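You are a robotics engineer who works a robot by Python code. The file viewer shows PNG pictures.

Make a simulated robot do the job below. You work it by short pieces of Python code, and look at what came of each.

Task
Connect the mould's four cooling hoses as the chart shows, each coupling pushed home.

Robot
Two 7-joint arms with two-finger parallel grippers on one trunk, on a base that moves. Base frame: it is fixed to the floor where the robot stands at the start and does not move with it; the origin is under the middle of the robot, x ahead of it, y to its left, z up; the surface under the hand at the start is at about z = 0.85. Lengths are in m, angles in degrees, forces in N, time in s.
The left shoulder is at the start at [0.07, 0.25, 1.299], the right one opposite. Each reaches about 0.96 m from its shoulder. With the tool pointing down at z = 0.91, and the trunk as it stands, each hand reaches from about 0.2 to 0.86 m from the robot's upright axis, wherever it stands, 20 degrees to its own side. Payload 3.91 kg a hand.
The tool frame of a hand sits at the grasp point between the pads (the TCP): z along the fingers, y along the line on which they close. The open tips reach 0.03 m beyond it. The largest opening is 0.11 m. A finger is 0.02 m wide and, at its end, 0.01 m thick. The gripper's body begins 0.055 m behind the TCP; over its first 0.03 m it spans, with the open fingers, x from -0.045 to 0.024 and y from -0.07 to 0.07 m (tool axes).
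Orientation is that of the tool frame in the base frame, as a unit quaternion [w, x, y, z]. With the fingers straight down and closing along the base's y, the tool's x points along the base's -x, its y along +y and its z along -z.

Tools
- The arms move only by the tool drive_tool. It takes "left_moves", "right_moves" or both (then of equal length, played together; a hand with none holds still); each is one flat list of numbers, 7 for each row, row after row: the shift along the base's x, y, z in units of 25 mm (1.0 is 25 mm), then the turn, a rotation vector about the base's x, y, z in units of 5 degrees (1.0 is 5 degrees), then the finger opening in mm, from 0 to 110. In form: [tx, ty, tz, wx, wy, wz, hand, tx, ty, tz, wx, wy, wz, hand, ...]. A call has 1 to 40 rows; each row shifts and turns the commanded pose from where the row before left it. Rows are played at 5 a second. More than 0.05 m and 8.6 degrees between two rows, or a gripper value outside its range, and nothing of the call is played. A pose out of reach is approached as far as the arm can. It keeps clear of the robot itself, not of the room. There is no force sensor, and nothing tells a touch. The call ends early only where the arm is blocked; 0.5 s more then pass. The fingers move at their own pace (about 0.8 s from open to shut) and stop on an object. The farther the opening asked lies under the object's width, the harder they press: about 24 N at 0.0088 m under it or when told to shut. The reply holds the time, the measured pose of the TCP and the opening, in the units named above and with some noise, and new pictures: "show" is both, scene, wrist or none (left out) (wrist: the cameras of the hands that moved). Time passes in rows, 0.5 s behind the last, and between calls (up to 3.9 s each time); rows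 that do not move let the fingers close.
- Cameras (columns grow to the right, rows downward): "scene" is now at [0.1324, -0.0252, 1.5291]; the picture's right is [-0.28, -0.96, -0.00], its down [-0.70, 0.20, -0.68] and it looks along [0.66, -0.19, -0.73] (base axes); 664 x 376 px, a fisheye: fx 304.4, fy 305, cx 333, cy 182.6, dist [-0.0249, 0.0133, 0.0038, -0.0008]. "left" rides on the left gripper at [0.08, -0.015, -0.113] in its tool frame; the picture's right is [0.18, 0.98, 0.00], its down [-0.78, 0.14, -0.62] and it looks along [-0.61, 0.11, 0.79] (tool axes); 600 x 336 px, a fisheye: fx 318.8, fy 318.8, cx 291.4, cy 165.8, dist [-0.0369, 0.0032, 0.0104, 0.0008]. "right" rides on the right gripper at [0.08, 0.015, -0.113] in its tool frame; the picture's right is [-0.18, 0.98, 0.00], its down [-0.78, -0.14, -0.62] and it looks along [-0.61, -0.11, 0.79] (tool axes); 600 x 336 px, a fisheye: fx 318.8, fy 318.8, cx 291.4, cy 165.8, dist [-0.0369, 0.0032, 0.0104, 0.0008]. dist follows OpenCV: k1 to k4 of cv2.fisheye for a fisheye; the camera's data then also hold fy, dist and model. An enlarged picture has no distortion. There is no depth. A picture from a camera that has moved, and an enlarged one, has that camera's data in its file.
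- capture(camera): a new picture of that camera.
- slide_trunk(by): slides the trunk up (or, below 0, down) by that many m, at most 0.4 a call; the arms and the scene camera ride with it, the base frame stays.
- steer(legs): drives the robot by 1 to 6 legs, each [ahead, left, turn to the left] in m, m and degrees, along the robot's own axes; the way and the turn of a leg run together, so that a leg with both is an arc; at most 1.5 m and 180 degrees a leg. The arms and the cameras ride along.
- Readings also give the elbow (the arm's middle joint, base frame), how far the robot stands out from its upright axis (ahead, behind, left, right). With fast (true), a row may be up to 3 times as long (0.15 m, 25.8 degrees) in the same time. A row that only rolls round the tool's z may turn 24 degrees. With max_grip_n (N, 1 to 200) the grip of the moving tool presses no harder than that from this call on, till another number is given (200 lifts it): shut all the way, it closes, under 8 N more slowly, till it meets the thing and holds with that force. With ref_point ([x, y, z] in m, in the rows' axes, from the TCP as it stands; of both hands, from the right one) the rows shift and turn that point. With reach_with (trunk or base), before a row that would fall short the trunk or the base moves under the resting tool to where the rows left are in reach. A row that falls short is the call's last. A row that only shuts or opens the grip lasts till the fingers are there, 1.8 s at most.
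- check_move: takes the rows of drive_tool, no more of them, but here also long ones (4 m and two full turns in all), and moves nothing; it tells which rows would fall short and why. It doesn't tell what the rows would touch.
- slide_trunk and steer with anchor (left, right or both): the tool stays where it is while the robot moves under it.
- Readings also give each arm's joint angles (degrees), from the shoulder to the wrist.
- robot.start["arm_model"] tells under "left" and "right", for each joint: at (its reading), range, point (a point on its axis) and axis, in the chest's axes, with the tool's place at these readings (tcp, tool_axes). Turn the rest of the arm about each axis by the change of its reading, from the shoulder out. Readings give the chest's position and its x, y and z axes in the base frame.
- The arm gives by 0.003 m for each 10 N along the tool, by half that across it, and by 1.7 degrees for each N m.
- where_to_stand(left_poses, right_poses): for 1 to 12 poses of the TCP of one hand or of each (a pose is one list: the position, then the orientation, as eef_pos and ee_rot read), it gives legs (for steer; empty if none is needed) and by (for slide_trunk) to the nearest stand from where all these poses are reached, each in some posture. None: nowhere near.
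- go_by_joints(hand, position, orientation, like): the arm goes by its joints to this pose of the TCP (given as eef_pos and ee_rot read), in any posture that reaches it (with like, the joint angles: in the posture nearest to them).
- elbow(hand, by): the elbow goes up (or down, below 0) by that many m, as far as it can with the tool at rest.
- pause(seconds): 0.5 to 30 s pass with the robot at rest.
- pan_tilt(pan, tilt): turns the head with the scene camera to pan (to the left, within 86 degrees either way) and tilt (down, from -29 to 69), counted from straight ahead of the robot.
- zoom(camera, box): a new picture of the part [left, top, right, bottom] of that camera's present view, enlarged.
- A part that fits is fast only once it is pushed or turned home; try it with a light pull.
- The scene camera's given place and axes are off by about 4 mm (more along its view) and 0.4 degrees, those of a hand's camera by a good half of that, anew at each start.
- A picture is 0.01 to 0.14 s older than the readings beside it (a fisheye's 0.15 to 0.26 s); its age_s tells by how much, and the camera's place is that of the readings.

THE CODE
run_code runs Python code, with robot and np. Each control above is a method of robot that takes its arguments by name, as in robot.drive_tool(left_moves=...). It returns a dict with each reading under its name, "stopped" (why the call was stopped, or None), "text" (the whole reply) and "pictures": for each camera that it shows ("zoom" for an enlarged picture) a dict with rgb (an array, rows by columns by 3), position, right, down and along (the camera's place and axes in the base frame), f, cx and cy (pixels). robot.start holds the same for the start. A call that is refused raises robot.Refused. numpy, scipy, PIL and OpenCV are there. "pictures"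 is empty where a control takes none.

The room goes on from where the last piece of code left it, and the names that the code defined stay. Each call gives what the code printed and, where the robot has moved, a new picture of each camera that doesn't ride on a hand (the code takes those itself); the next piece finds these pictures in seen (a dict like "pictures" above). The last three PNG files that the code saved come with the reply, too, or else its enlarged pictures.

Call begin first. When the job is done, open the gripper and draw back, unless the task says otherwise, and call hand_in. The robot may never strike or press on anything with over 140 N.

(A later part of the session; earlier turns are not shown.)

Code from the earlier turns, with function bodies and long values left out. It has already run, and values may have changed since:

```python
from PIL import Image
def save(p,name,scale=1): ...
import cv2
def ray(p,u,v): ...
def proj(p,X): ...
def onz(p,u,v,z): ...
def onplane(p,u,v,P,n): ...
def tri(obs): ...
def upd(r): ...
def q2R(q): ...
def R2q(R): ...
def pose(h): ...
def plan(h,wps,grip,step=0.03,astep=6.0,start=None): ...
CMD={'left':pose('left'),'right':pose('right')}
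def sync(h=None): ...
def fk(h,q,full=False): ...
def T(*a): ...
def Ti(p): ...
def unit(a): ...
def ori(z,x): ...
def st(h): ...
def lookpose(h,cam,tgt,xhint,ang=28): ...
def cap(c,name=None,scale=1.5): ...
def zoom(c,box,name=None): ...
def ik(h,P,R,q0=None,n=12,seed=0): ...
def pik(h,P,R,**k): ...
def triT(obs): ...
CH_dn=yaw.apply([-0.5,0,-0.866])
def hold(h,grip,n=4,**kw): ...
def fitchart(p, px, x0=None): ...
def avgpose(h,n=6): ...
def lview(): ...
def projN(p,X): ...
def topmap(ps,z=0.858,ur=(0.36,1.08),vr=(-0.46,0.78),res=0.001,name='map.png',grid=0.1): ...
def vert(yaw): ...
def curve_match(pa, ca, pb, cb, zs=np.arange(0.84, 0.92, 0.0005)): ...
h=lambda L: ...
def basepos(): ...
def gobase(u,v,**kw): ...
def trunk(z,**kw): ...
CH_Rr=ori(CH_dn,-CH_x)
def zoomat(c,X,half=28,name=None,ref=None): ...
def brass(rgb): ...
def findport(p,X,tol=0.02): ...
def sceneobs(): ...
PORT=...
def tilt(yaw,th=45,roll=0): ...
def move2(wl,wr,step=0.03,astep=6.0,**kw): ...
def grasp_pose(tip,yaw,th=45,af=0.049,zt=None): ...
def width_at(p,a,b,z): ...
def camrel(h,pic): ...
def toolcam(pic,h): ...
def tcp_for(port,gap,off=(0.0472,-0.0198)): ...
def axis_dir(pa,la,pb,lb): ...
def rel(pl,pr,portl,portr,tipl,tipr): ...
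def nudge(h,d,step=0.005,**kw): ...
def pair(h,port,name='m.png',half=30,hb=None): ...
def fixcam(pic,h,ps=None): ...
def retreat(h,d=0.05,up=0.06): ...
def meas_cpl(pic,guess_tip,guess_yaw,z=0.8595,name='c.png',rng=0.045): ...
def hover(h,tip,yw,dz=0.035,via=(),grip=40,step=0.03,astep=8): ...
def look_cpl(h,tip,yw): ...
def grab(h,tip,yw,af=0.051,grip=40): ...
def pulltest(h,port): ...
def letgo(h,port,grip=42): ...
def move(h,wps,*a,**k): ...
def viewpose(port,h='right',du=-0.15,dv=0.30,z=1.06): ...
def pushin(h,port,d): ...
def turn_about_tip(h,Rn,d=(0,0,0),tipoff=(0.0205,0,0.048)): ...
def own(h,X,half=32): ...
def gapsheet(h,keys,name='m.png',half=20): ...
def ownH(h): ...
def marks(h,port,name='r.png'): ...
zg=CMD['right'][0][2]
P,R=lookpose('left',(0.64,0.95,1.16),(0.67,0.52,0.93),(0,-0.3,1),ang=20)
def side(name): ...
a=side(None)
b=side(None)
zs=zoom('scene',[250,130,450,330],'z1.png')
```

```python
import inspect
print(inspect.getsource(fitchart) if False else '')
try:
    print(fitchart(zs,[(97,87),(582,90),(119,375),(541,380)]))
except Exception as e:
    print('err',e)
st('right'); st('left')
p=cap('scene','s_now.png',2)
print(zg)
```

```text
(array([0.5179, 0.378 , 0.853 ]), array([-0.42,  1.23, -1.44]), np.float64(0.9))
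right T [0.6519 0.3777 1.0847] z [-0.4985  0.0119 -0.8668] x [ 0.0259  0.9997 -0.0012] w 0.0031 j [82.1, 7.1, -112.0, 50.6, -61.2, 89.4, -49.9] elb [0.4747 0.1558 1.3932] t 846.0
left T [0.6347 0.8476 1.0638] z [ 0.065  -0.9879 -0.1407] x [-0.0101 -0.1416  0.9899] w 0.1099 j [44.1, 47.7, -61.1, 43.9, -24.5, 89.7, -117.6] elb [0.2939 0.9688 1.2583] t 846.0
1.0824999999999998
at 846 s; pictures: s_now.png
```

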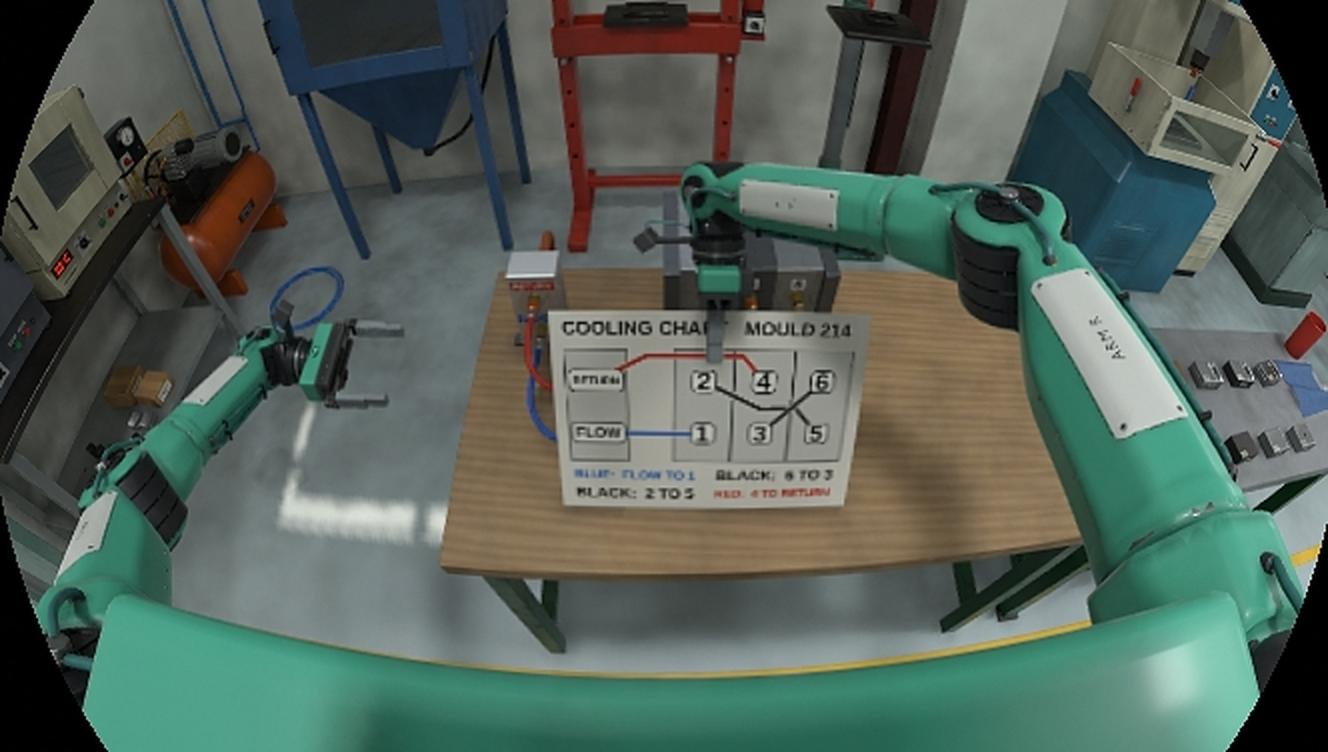

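```python
side('side_a.png')
c=cap('left','l_a.png',2)
print(CMD['right'])
```

```text
(array([0.7479, 0.0993, 1.0845]), Rotation.from_matrix(array([[ 0.4067,  0.7911, -0.4568],
                            [ 0.9135, -0.3522,  0.2034],
                            [ 0.    , -0.5   , -0.866 ]])))
at 847 s; pictures: scene, side_a.png, l_a.png
```

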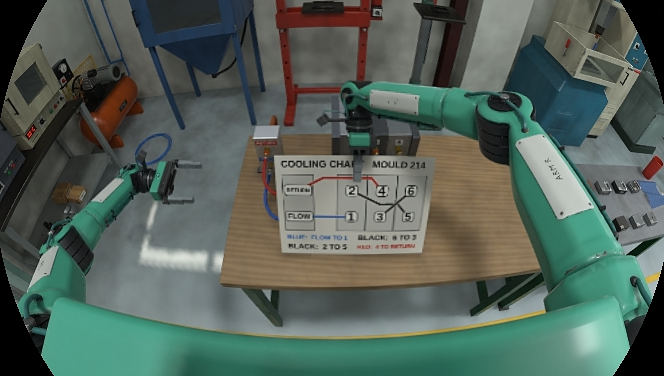

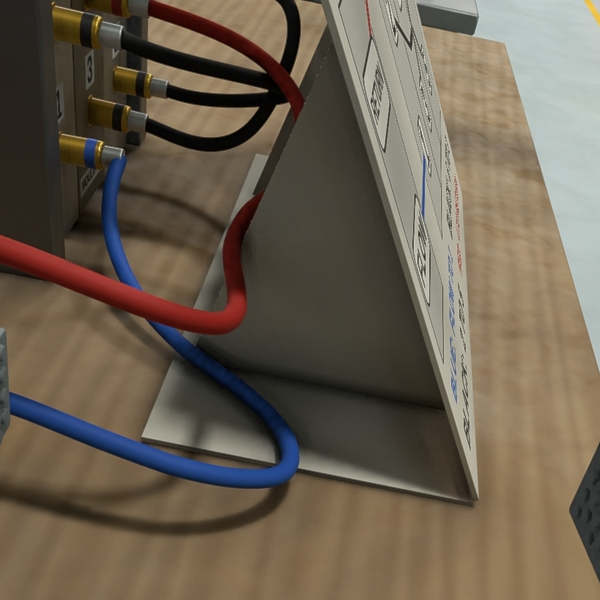

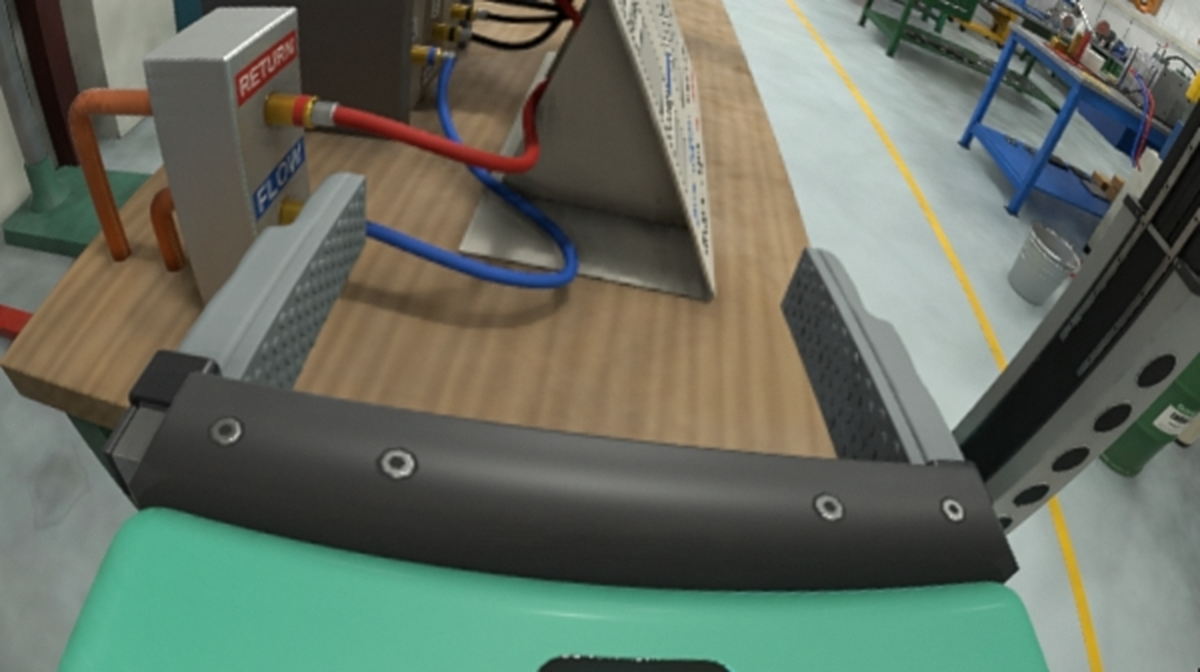

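```python
move('right',[(T(0.653,0.378,zg-0.001),CH_Rr)],step=0.002)
st('right')
robot.pause(seconds=0.5)
hold('right',30,4)
st('right')
side('side_b.png')
zs2=zoomat('scene',T(0.60,0.377,0.98),100,'zs2.png')
```

```text
right T [0.6529 0.3787 1.0827] z [-0.5012  0.0141 -0.8652] x [0.0265 0.9996 0.0009] w 0.0031 j [81.7, 6.7, -112.0, 49.7, -61.1, 89.6, -50.4] elb [0.4741 0.1577 1.3909] t 847.4
  err mm [-0.1141  0.6734  1.2   ] deg [ 0.0549  0.0906 -0.0161]
right T [0.6529 0.3787 1.0827] z [-0.5012  0.0141 -0.8652] x [0.0265 0.9996 0.0009] w 0.0031 j [81.7, 6.7, -112.0, 49.7, -61.1, 89.6, -50.4] elb [0.4741 0.1577 1.3909] t 847.4
right T [0.6538 0.379  1.0808] z [-0.4998  0.013  -0.866 ] x [ 0.0262  0.9997 -0.0001] w 0.0299 j [81.6, 6.6, -112.0, 49.4, -61.1, 89.7, -50.6] elb [0.4752 0.16   1.3913] t 849.1
right T [0.6538 0.379  1.0808] z [-0.4998  0.013  -0.866 ] x [ 0.0262  0.9997 -0.0001] w 0.0299 j [81.6, 6.6, -112.0, 49.4, -61.1, 89.7, -50.6] elb [0.4752 0.16   1.3913] t 849.1
at 850 s; pictures: scene, side_b.png, zs2.png
```

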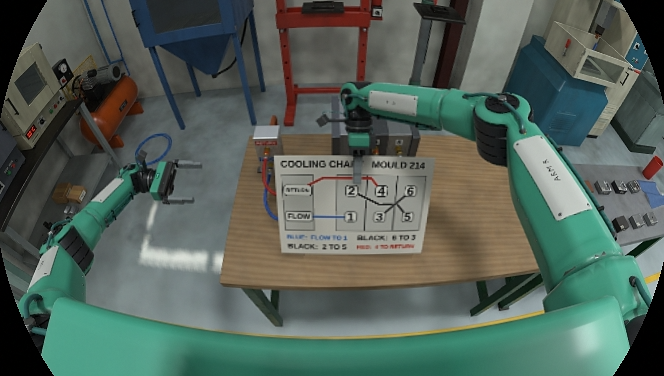

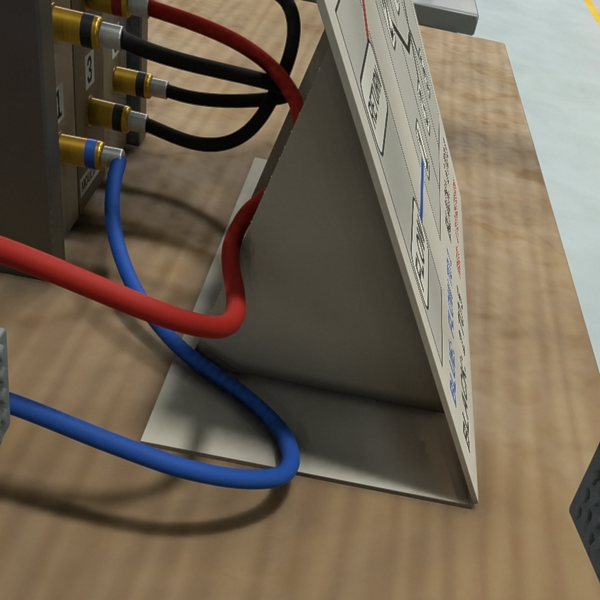

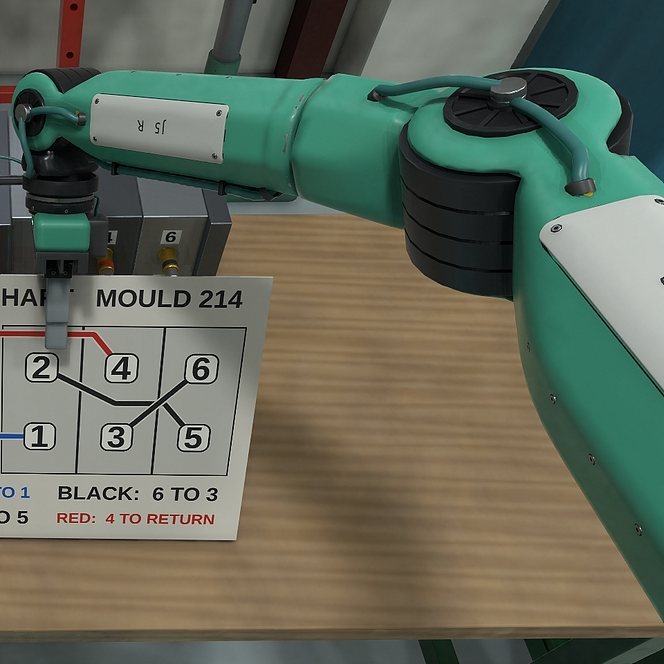

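```python
hold('right',50,2)
P0=np.array([0.653,0.378,zg-0.001])
P1=P0-0.09*np.array(CH_dn)
print(P1)
move('right',[(T(*P1),CH_Rr)],step=0.012)
move('right',[(T(P1[0],P1[1],P1[2]+0.04),CH_Rr)],step=0.015)
robot.pause(seconds=3)
side('side_c.png')
zs2=zoomat('scene',np.array([0.60,0.377,0.98]),100,'zs2.png')
```

```text
right T [0.6533 0.3793 1.0807] z [-0.5012  0.0141 -0.8652] x [0.0265 0.9996 0.0009] w 0.05 j [81.6, 6.5, -112.0, 49.4, -61.1, 89.7, -50.5] elb [0.4752 0.16   1.3913] t 850.5
[0.698  0.3768 1.1594]
right T [0.6986 0.3781 1.159 ] z [-0.5012  0.0141 -0.8652] x [0.0265 0.9996 0.0009] w 0.05 j [86.0, 2.7, -109.5, 38.7, -59.6, 99.1, -55.1] elb [0.4797 0.1855 1.4238] t 852.6
  err mm [ 0.5926  1.2943 -0.44  ] deg [ 0.0549  0.0906 -0.0161]
right T [0.698  0.3765 1.2005] z [-0.5012  0.0141 -0.8652] x [0.0265 0.9996 0.0009] w 0.05 j [90.3, 3.7, -111.5, 41.7, -55.7, 100.2, -53.7] elb [0.4832 0.179  1.4506] t 854.4
  err mm [-0.0186 -0.366   1.06  ] deg [ 0.0549  0.0906 -0.0161]
at 858 s; pictures: scene, side_c.png, zs2.png
```

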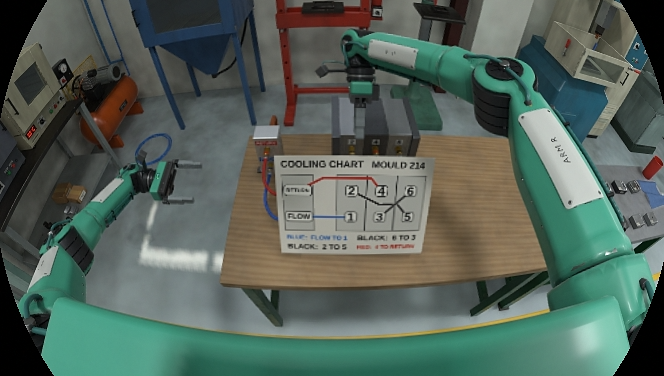

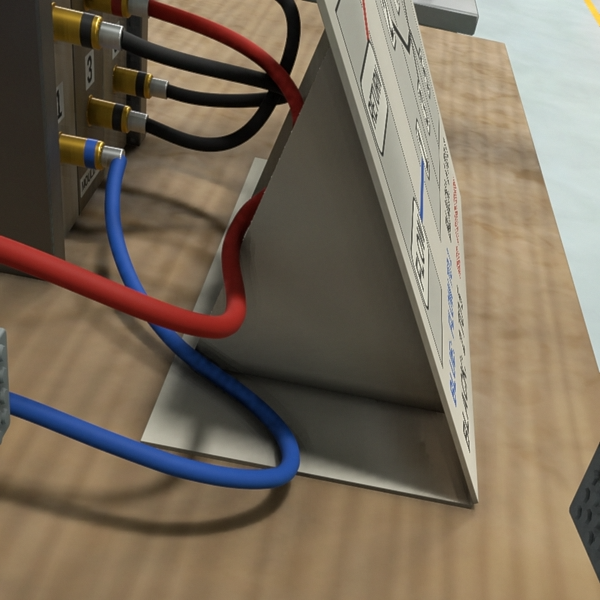

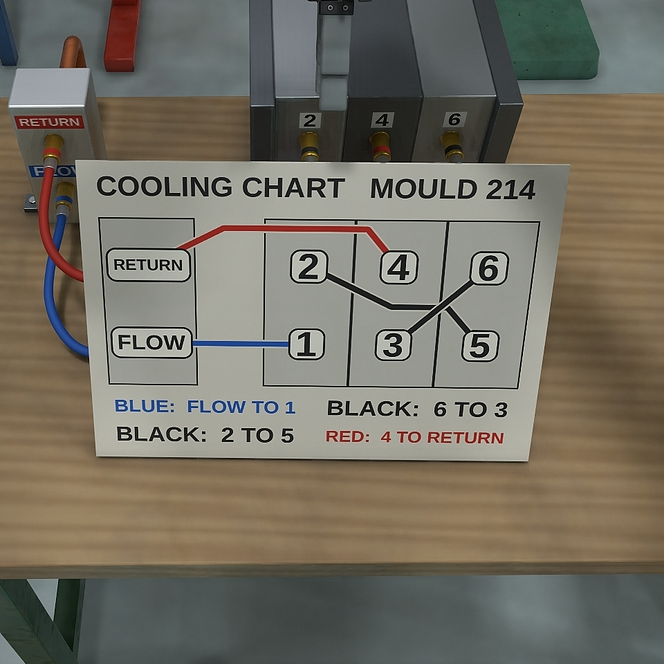

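```python
print(fitchart(zs2,[(75,160),(570,163),(96,457),(529,461)]))
c=cap('right','r_a.png',2)
print(Ti(c['position']), c['along'])
print(PORT)
```

```text
(array([0.5165, 0.3791, 0.8538]), array([-0.09,  1.94, -1.13]), np.float64(0.8))
[0.7702 0.4561 1.2899] [-0.6937 -0.3543 -0.6271]
{'2': array([0.817 , 0.375 , 0.9895]), '4': array([0.817 , 0.3   , 0.9895]), '6': array([0.817 , 0.225 , 0.9895]), '1': array([0.817 , 0.375 , 0.9148]), '3': array([0.817 , 0.3   , 0.9148]), '5': array([0.817 , 0.225 , 0.9148]), 'R': array([0.817 , 0.6435, 0.9892]), 'F': array([0.817 , 0.6435, 0.9146])}
at 858 s; pictures: r_a.png
```

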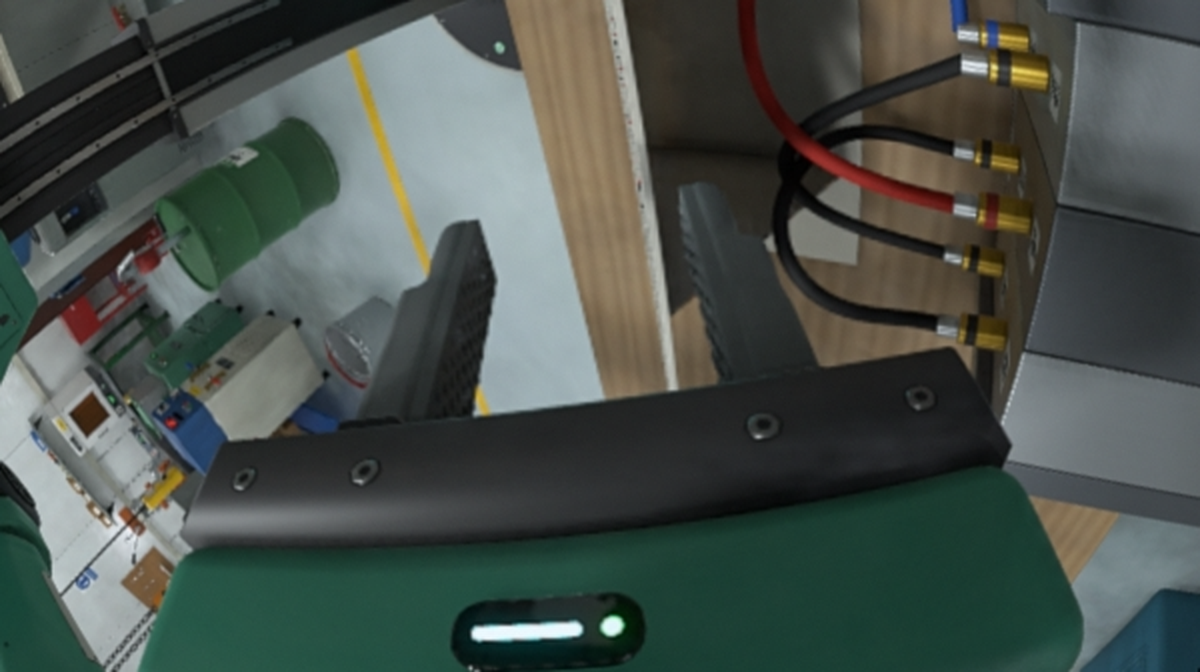

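```python
gapsheet('right','246135','gs_a.png')
move('right',[(T(0.705,0.53,1.21),CH_Rr)],step=0.03)
robot.pause(seconds=0.6)
c=cap('right','r_b.png',2)
z=zoomat('right',np.array([0.74,0.50,0.90]),110,'r_bz.png')
```

```text
CHECK: right hand would fall short: row 5, 6 (row 5: joint 4 at its end (1 is at the shoulder); short by 0.024 m and 0.0 degrees; no clear posture reaches the last pose from here; it does with the base 0.1 m ahead and 0.0 to the left; it does with the tool turned by [8.0, -27.0, -11.0] degrees about the base axes; with reach_with the robot looks for a place from which the rows are in reach)
Traceback (most recent call last):
  File "code132", line 2, in <module>
    move('right',[(T(0.705,0.53,1.21),CH_Rr)],step=0.03)
    ~~~~^^^^^^^^^^^^^^^^^^^^^^^^^^^^^^^^^^^^^^^^^^^^^^^^
  File "code62", line 5, in move
    if r is None or r.get('stopped'): raise RuntimeError('move not made')
                                      ^^^^^^^^^^^^^^^^^^^^^^^^^^^^^^^^^^^
RuntimeError: move not made
at 858 s; pictures: scene, gs_a.png
```

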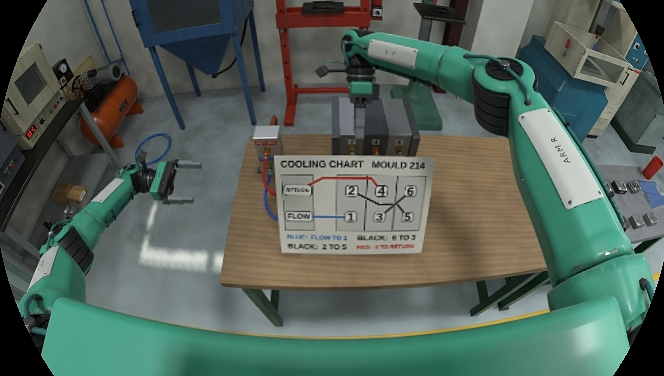

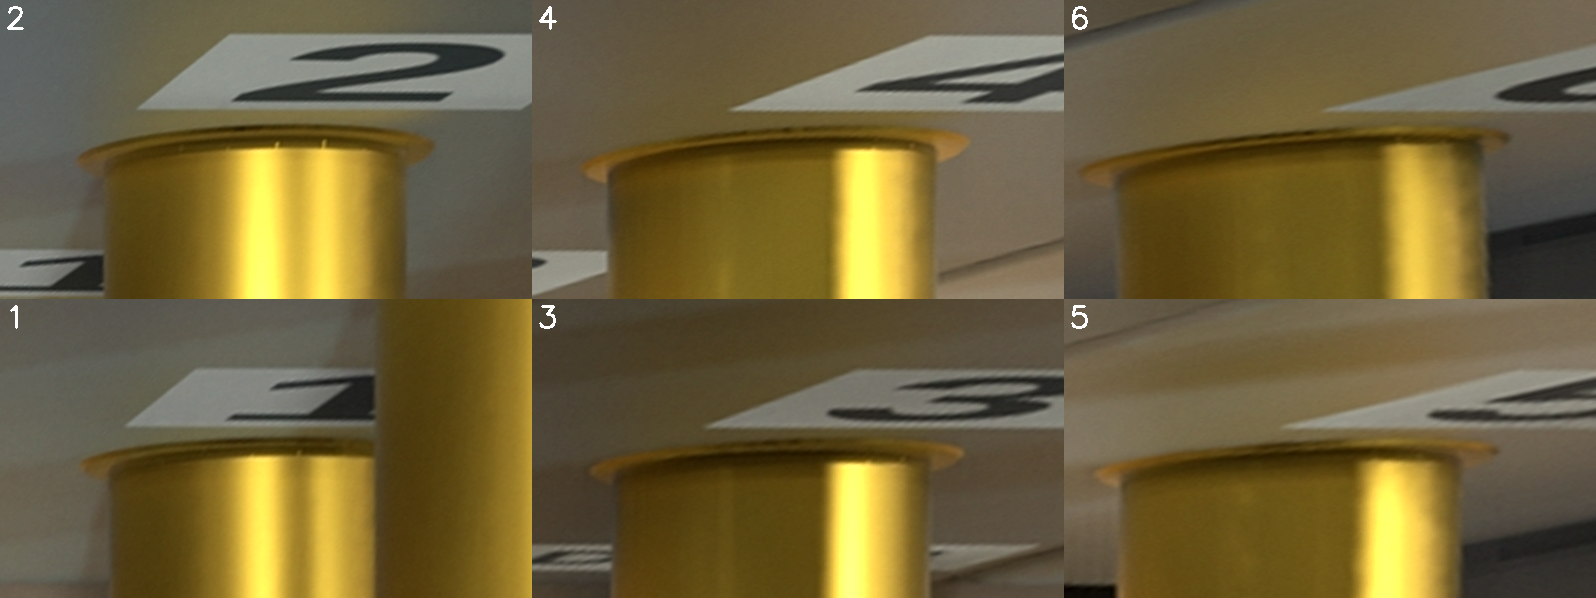

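```python
import os,glob,time
fs=sorted(glob.glob('*.png'),key=os.path.getmtime)
print(os.getcwd(),len(fs))
for f in fs[-50:]: print(f,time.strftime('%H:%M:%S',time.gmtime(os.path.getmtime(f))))
```

```text
/workdir/runs/start0 26
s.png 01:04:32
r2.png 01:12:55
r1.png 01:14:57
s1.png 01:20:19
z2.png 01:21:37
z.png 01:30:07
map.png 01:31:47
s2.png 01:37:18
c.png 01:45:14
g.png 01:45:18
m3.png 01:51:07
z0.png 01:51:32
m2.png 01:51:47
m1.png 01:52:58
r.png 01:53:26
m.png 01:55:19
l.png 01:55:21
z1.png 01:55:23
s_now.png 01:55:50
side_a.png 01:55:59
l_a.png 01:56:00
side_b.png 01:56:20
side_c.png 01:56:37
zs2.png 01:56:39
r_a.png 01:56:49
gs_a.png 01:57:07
at 858 s; pictures: none, as the robot has not moved
```

```python
move('right',[(T(0.66,0.25,1.23),CH_Rr),(T(0.58,0.05,1.23),CH_Rr)],step=0.04)
P,R=lookpose('left',(0.785,0.58,1.31),(0.755,0.50,0.88),(0,-1,0),28)
print(Ti(P),R.as_matrix().round(2))
p0,R0=pose('left')
move('left',[(T(0.66,0.85,1.20),R0),(P,R)],step=0.03)
robot.pause(seconds=0.6)
c=cap('left','l_b.png',2)
z=zoomat('left',np.array([0.75,0.49,0.90]),110,'l_bz.png')
```

```text
right T [0.583  0.0495 1.2319] z [-0.5003  0.0157 -0.8657] x [0.0269 0.9996 0.0025] w 0.05 j [100.4, 49.7, -115.3, 81.4, -65.8, 100.0, -61.0] elb [ 0.3482 -0.1066  1.5006] t 861.2
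  err mm [ 3.0433 -0.5119  1.9   ] deg [ 0.1461  0.0279 -0.0409]
[0.7604 0.5722 1.1731] [[-0.26 -0.92 -0.29]
 [-0.74  0.38 -0.55]
 [ 0.62  0.07 -0.78]]
left T [0.76   0.5716 1.1703] z [-0.0546 -0.6237 -0.7798] x [ 0.044  -0.7817  0.6221] w 0.1099 j [76.2, 28.5, -84.2, 58.5, -62.7, 68.4, -67.7] elb [0.4399 0.8604 1.3737] t 865.5
  err mm [-0.3874 -0.6728 -2.8452] deg [-0.0698  0.0313  0.0259]
at 866 s; pictures: scene, l_b.png, l_bz.png
```

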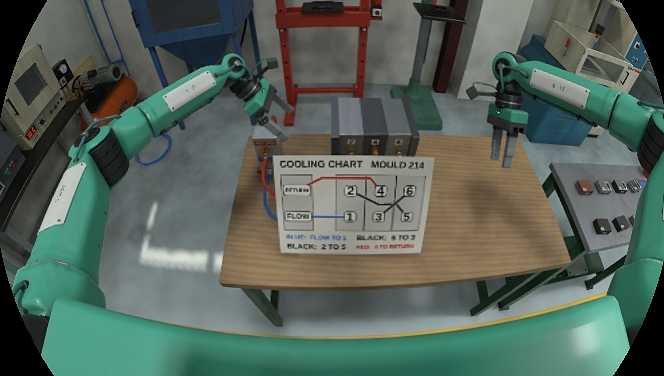

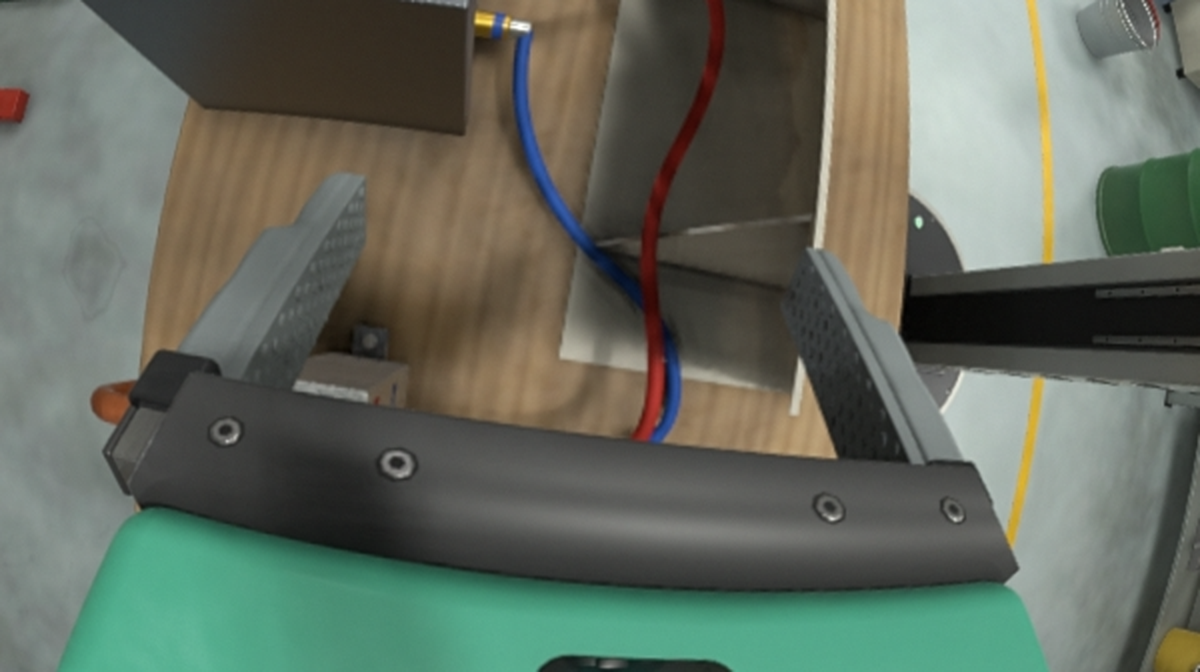

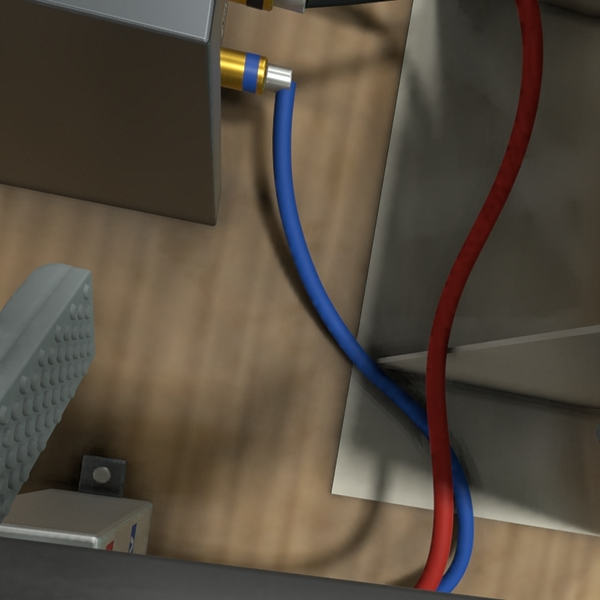

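```python
ims=[]
for f in ['s2.png','c.png','g.png','m3.png','z0.png','m2.png','m1.png','r.png','m.png']:
    im=Image.open(f).convert('RGB'); im.thumbnail((520,400)); a=np.zeros((400,520,3),np.uint8); b=np.array(im); a[:b.shape[0],:b.shape[1]]=b
    cv2.putText(a,f,(5,20),0,0.7,(255,255,0),2); ims.append(a)
Image.fromarray(np.vstack([np.hstack(ims[i:i+3]) for i in range(0,9,3)])).save('old.png')
```

```text
at 866 s; pictures: old.png
```

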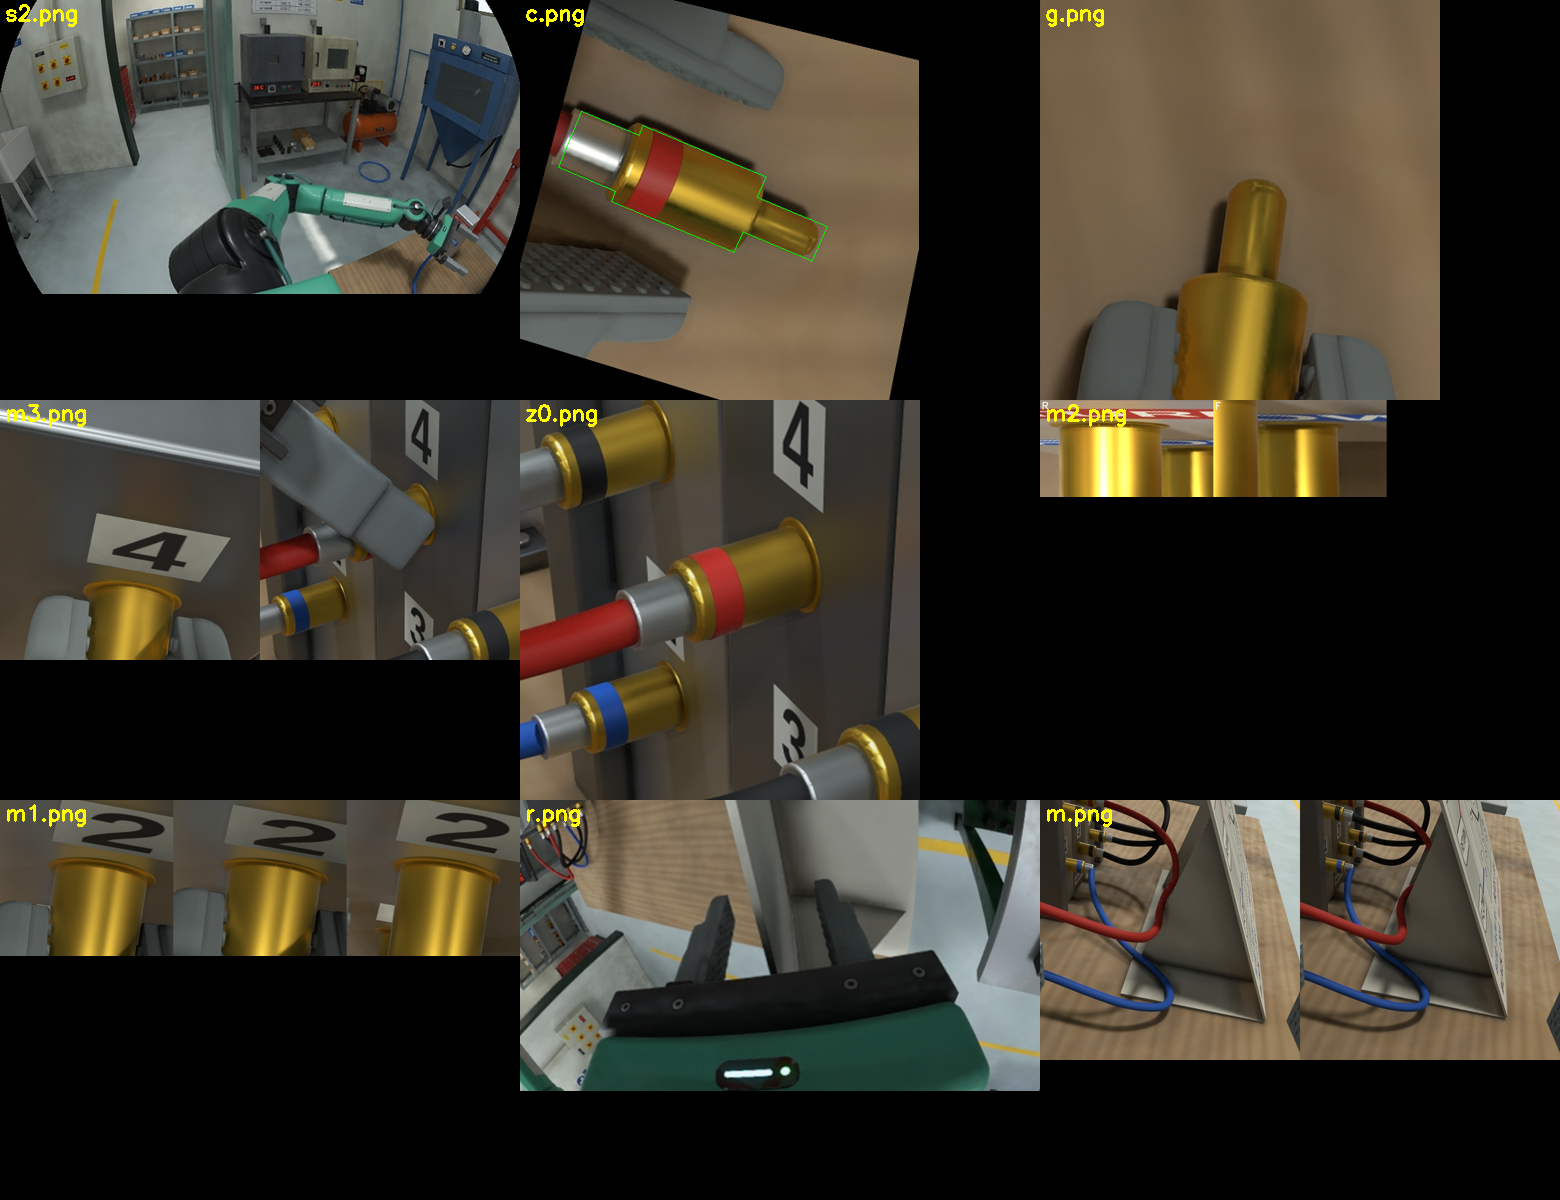

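```python
cA=fixcam(c,'left'); zA=fixcam(z,'left')
P,R=lookpose('left',(0.85,0.56,1.29),(0.76,0.46,0.88),(0,-1,0),24)
print(Ti(P))
move('left',[(P,R)],grip=60,step=0.02)
robot.pause(seconds=0.6)
c2=cap('left','l_c.png',2)
z2=zoomat('left',np.array([0.75,0.47,0.90]),110,'l_cz.png')
cB=fixcam(c2,'left'); zB=fixcam(z2,'left')
```

```text
[0.8057 0.5549 1.1581]
left T [0.8056 0.5527 1.1587] z [-0.1676 -0.6036 -0.7795] x [ 0.1304 -0.7973  0.5893] w 0.0598 j [77.6, 11.6, -83.9, 26.4, -59.5, 82.7, -76.3] elb [0.4746 0.7464 1.3713] t 867.8
  err mm [-0.0565 -2.2505  0.6252] deg [ 0.3014 -0.1234  0.104 ]
at 868 s; pictures: scene, l_c.png, l_cz.png
```

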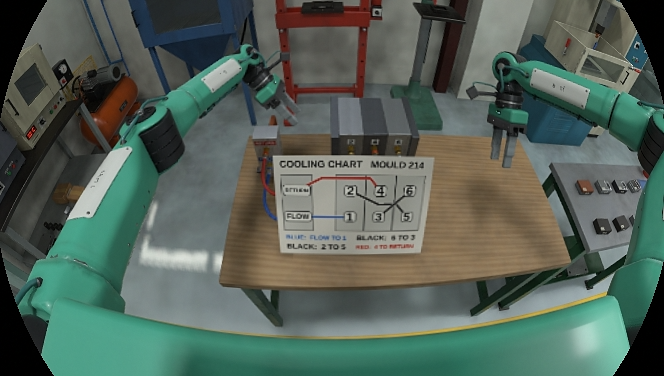

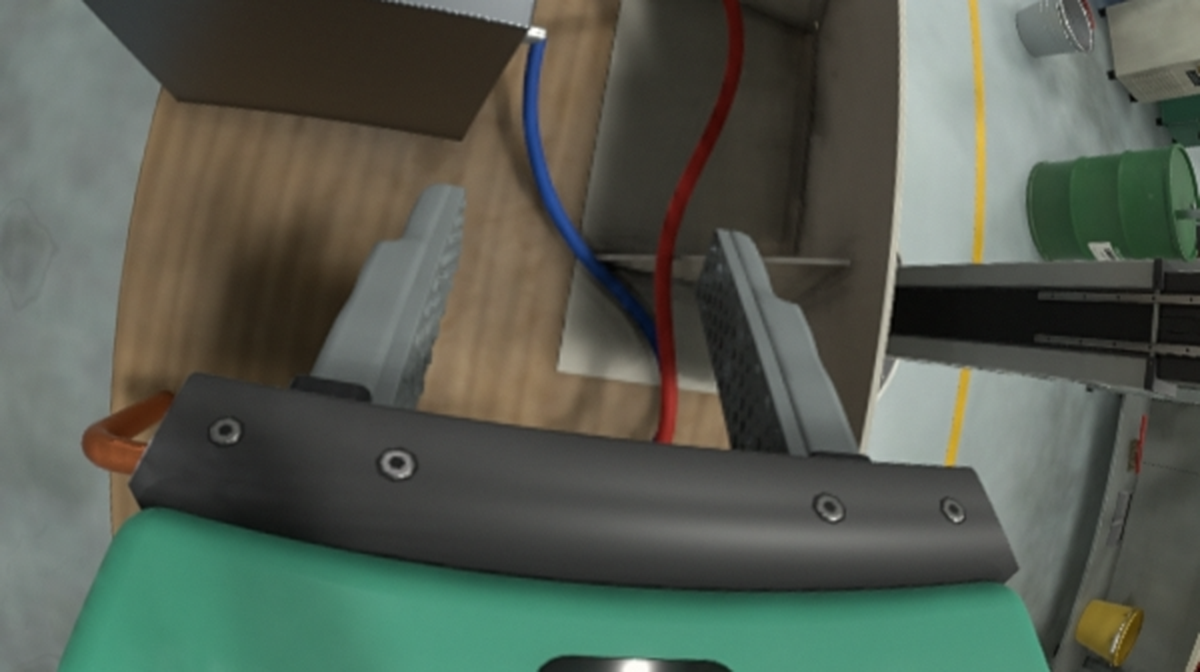

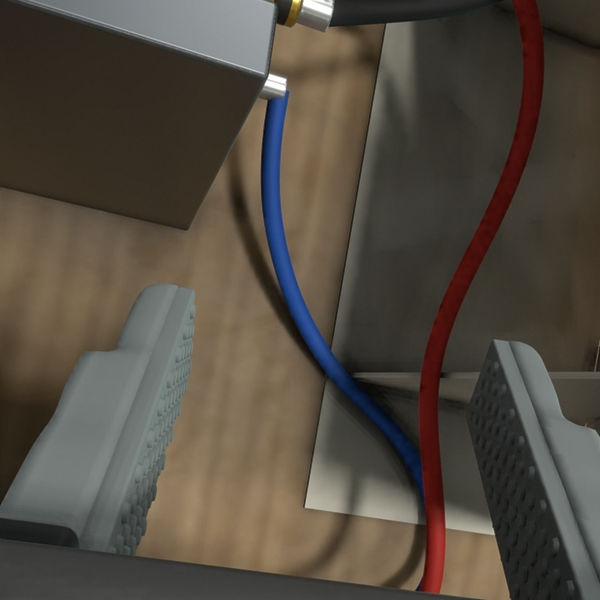

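```python
def curve(pic,col):
    im=pic['rgb'].astype(float); r,g,b=im[...,0],im[...,1],im[...,2]
    m=(b>1.6*r+10)&(b>1.2*g) if col=='b' else (r>2.5*g+8)&(r>2.5*b+8)
    pts=[]
    for y in range(m.shape[0]):
        xs=np.nonzero(m[y])[0]
        if len(xs)>8:
            # longest run
            runs=np.split(xs,np.nonzero(np.diff(xs)>2)[0]+1); q=max(runs,key=len)
            pts.append(((q[0]+q[-1])/2,y,len(q)))
    return np.array(pts)
def tricurve(pa,pb,col,ys):
    A=curve(pa,col); B=curve(pb,col); out=[]
    for y in ys:
        a=A[np.argmin(abs(A[:,1]-y))]
        best=min((tri([(pa,a[0],a[1]),(pb,b[0],b[1])])+(b,) for b in B),key=lambda t:t[1][0])
        out.append(Ti(best[0])); print(col,y,a,Ti(best[0]),round(best[1][0]*1000,2),best[2])
    return np.array(out)
BL_=tricurve(zA,zB,'b',[100,130,160,190,220,250,280,310,340,370,400])
RD_=tricurve(zA,zB,'r',[20,80,140,200,260,320,380,440,500,560])
print('mould bottom corner',Ti(tri([(zA,216,224),(zB,188,230)])[0]),Ti(onz(zA,216,224,0.85)))
print('foot corner',Ti(tri([(zA,332,493),(zB,305,508)])[0]),Ti(onz(zA,332,493,0.853)))
print('gusset tip',Ti(onz(zA,378,360,0.854)))
print('mould top corner',Ti(onz(zB,270,75,1.05)),Ti(tri([(cA,470/2,8/2),(cB,530/2,30/2)])[0]))
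print('chart top edge',Ti(onz(cA,795/2,413/2,1.113)),Ti(onz(cA,828/2,50/2,1.113)),Ti(onz(cB,895/2,200/2,1.113)))
print(robot.start['arm_model']['left'])
```

```text
b 100 [284.5 100.   18. ] [0.78   0.382  0.9027] 0.01 [275.5 111.   18. ]
b 130 [282. 130.  17.] [0.779  0.3972 0.8999] 0.04 [272. 142.  17.]
b 160 [282. 160.  17.] [0.7766 0.4112 0.8941] 0.04 [270. 173.  17.]
b 190 [284. 190.  17.] [0.773  0.4264 0.8911] 0.01 [271. 204.  17.]
b 220 [290. 220.  17.] [0.7672 0.4409 0.8865] 0.05 [275.5 235.   18. ]
b 250 [298.5 250.   18. ] [0.7598 0.4556 0.882 ] 0.11 [282.5 266.   18. ]
b 280 [310.5 280.   18. ] [0.7499 0.4695 0.8748] 0.02 [292.5 296.   18. ]
b 310 [326. 310.  19.] [0.7376 0.4838 0.8679] 0.05 [306. 326.  19.]
b 340 [345.5 340.   20. ] [0.7232 0.4995 0.8668] 0.04 [324.5 357.   20. ]
b 370 [370.5 370.   22. ] [0.7076 0.5168 0.8791] 0.01 [351.5 389.   22. ]
b 400 [402.5 400.   22. ] [0.684  0.5304 0.8711] 0.03 [380. 418.  21.]
r 20 [530.  20.  21.] [0.6681 0.3454 0.9637] 0.09 [533.  53.  19.]
r 80 [531.  80.  19.] [0.6598 0.3685 0.9536] 0.06 [529. 112.  19.]
r 140 [519. 140.  19.] [0.6579 0.3943 0.9425] 0.04 [513. 170.  19.]
r 200 [496. 200.  19.] [0.6627 0.4239 0.9328] 0.02 [487.5 228.   20. ]
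r 260 [465.5 260.   20. ] [0.6746 0.4584 0.9321] 0.05 [458. 287.  19.]
r 320 [442.5 320.   18. ] [0.6827 0.4922 0.9324] 0.02 [435.5 347.   18. ]
r 380 [435.5 380.   18. ] [0.6822 0.5243 0.9328] 0.09 [428. 407.  17.]
r 440 [439.5 440.   18. ] [0.6755 0.5551 0.933 ] 0.01 [431. 466.  17.]
r 500 [443.5 500.   18. ] [0.6699 0.586  0.9365] 0.11 [435. 525.  17.]
r 560 [437. 560.  19.] [0.6718 0.6165 0.9456] 0.13 [431. 585.  19.]
mould bottom corner [0.8101 0.4364 0.8379] [0.8095 0.4402 0.85  ]
foot corner [0.7147 0.5927 0.8435] [0.7162 0.5927 0.853 ]
gusset tip [0.6993 0.5061 0.854 ]
mould top corner [0.8099 0.4377 1.05  ] [0.8093 0.4351 1.0412]
chart top edge [0.6713 0.5935 1.113 ] [0.6697 0.4551 1.113 ] [0.6691 0.4894 1.113 ]
{'at': [106.21, 11.26, -84.25, 95.58, -73.34, 96.99, -93.82], 'range': [[-66.0, 170.0], [-23.0, 147.0], [-147.0, 147.0], [2.0, 144.0], [-164.0, 164.0], [-115.0, 115.0], [-172.0, 172.0]], 'point': [[0.066, 0.1768, 0.0002], [0.066, 0.2524, 0.0001], [0.1789, 0.2759, 0.0332], [0.4455, 0.3112, 0.1137], [0.4724, 0.1959, 0.1343], [0.4889, -0.0531, 0.1657], [0.4892, -0.0533, 0.1107]], 'axis': [[0.0, -1.0, 0.0018], [-0.2821, 0.0018, 0.9594], [-0.9409, -0.1957, -0.2763], [0.2994, -0.1, -0.9489], [-0.0657, 0.99, -0.1251], [0.9977, 0.067, 0.0057], [-0.0059, 0.003, 1.0]], 'slides': [False, False, False, False, False, False, False], 'tcp': [0.49, -0.0537, -0.0243], 'tool_axes': [[-1.0, -0.0003, -0.0059], [-0.0003, 1.0, -0.003], [0.0059, -0.003, -1.0]]}
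at 868 s; pictures: none, as the robot has not moved
```

```python
P,R=lookpose('left',(0.795,0.74,1.26),(0.80,0.62,0.95),(0,-1,0),18)
print(Ti(P))
move('left',[(P,R)],grip=110,step=0.025)
robot.pause(seconds=0.8)
c3=cap('left','l_d.png',2)
gapsheet('left','RF','gs_b.png')
```

```text
[0.7822 0.7307 1.1216]
left T [0.7847 0.7307 1.123 ] z [ 0.0109 -0.6341 -0.7732] x [-0.0119 -0.7732  0.634 ] w 0.11 j [71.4, 33.6, -79.4, 42.9, -60.4, 74.5, -90.8] elb [0.4157 0.893  1.3499] t 871.0
  err mm [2.4699 0.0381 1.3618] deg [-0.1937  0.0093 -0.1333]
at 872 s; pictures: scene, l_d.png, gs_b.png
```

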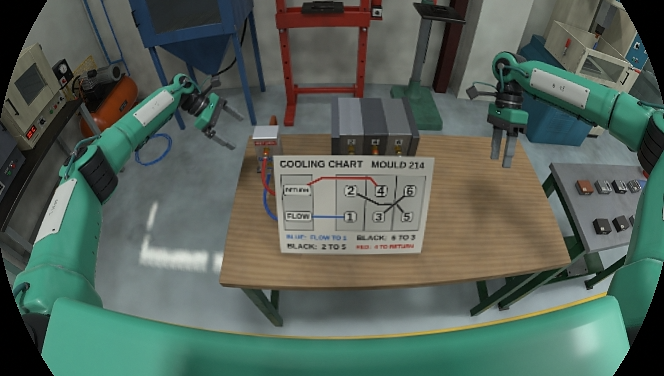

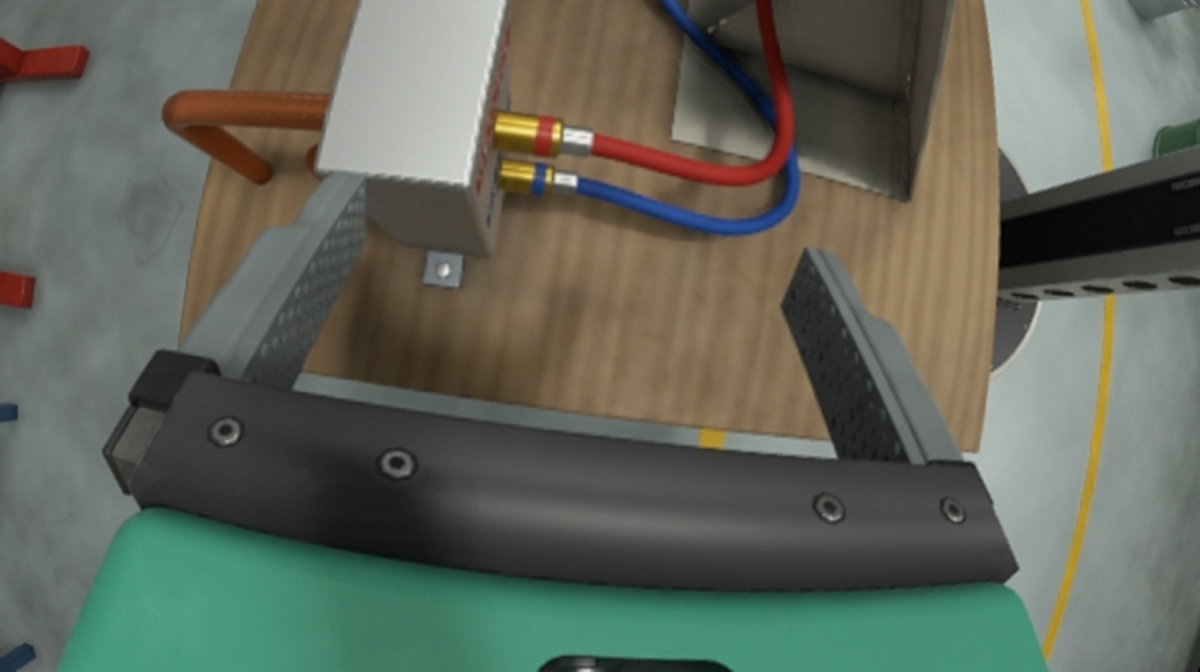

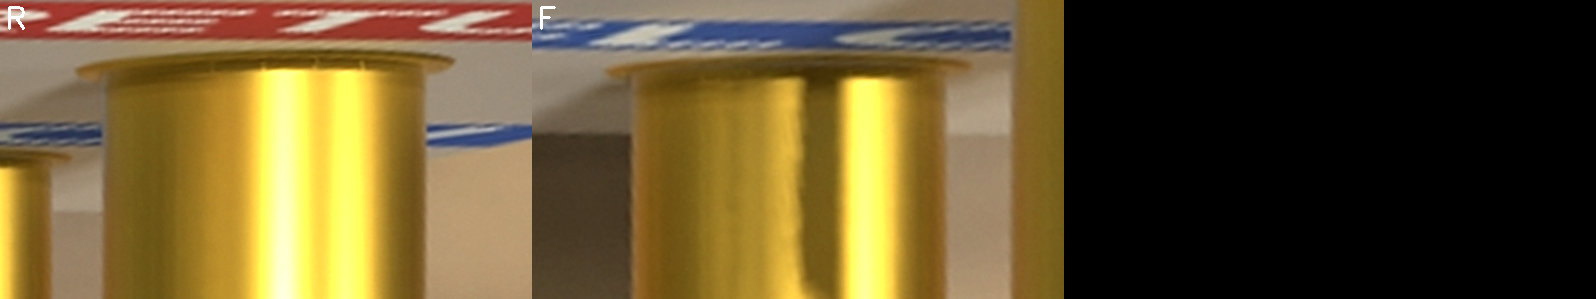

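```python
p0,R0=pose('left')
move('left',[(T(0.70,0.85,1.20),R0),(T(0.56,0.88,1.22),R0)],grip=110,step=0.035)
move('right',[(T(0.52,0.0,1.23),CH_Rr)],grip=110,step=0.03)
upd(robot.pause(seconds=20))
zs3=zoomat('scene',np.array([0.60,0.377,0.98]),100,'zs3.png')
def corners(pic,guess):
    g=cv2.cvtColor(np.ascontiguousarray(pic['rgb']),cv2.COLOR_RGB2GRAY)
    return g
# shift of the chart between the picture just after release and now
ga=cv2.cvtColor(np.ascontiguousarray(zs2['rgb']),cv2.COLOR_RGB2GRAY); gb=cv2.cvtColor(np.ascontiguousarray(zs3['rgb']),cv2.COLOR_RGB2GRAY)
for nm,(x0,y0,x1,y1) in {'chart':(110,390,510,450),'return':(20,110,85,135),'mould':(290,105,470,130)}.items():
    r=cv2.matchTemplate(gb[y0-10:y1+10,x0-10:x1+10],ga[y0:y1,x0:x1],cv2.TM_CCOEFF_NORMED); print(nm,np.array(cv2.minMaxLoc(r)[3])-10,round(float(r.max()),3))
```

```text
left T [0.5591 0.8806 1.2217] z [ 0.0109 -0.6341 -0.7732] x [-0.0119 -0.7732  0.634 ] w 0.11 j [68.1, 77.0, -76.3, 91.7, -55.8, 73.9, -84.0] elb [0.1943 1.0761 1.4206] t 874.4
  err mm [-0.9258  0.5785  1.7   ] deg [0. 0. 0.]
right T [0.5196 0.0022 1.2314] z [-0.4998  0.013  -0.866 ] x [ 0.0262  0.9997 -0.0001] w 0.11 j [103.2, 60.8, -117.2, 91.9, -69.4, 100.3, -61.0] elb [ 0.2845 -0.1537  1.4936] t 875.6
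  err mm [-0.3942  2.213   1.4   ] deg [-0.0078 -0.0006  0.0001]
chart [2 0] 0.968
return [3 1] 0.918
mould [2 1] 0.859
at 896 s; pictures: scene, zs3.png
```

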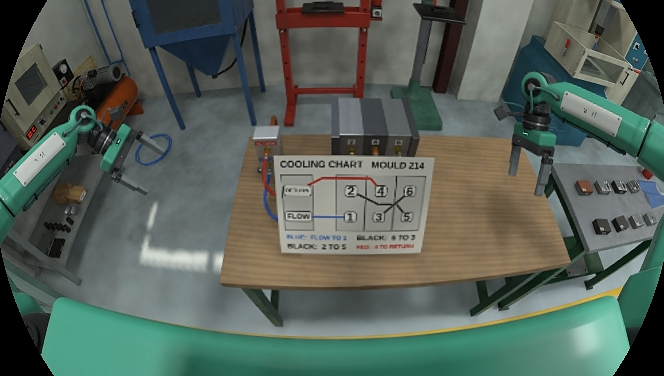

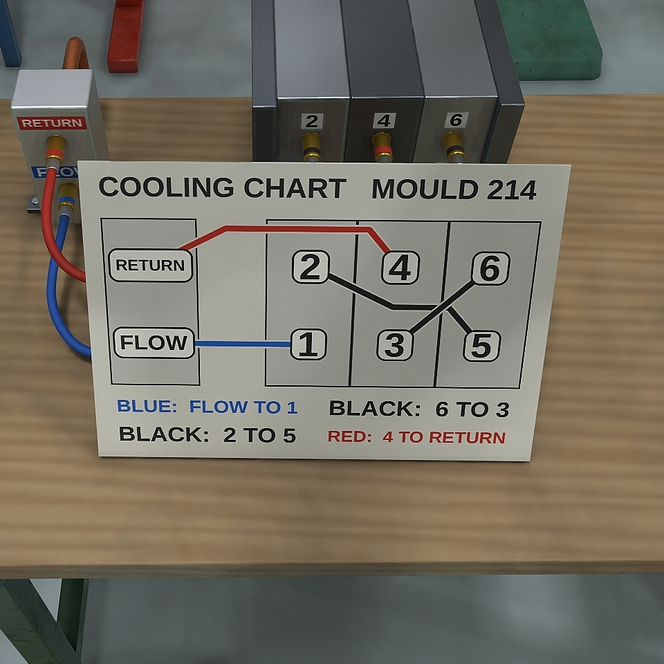

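Request:
hand_in()

```text
Handed in.
```

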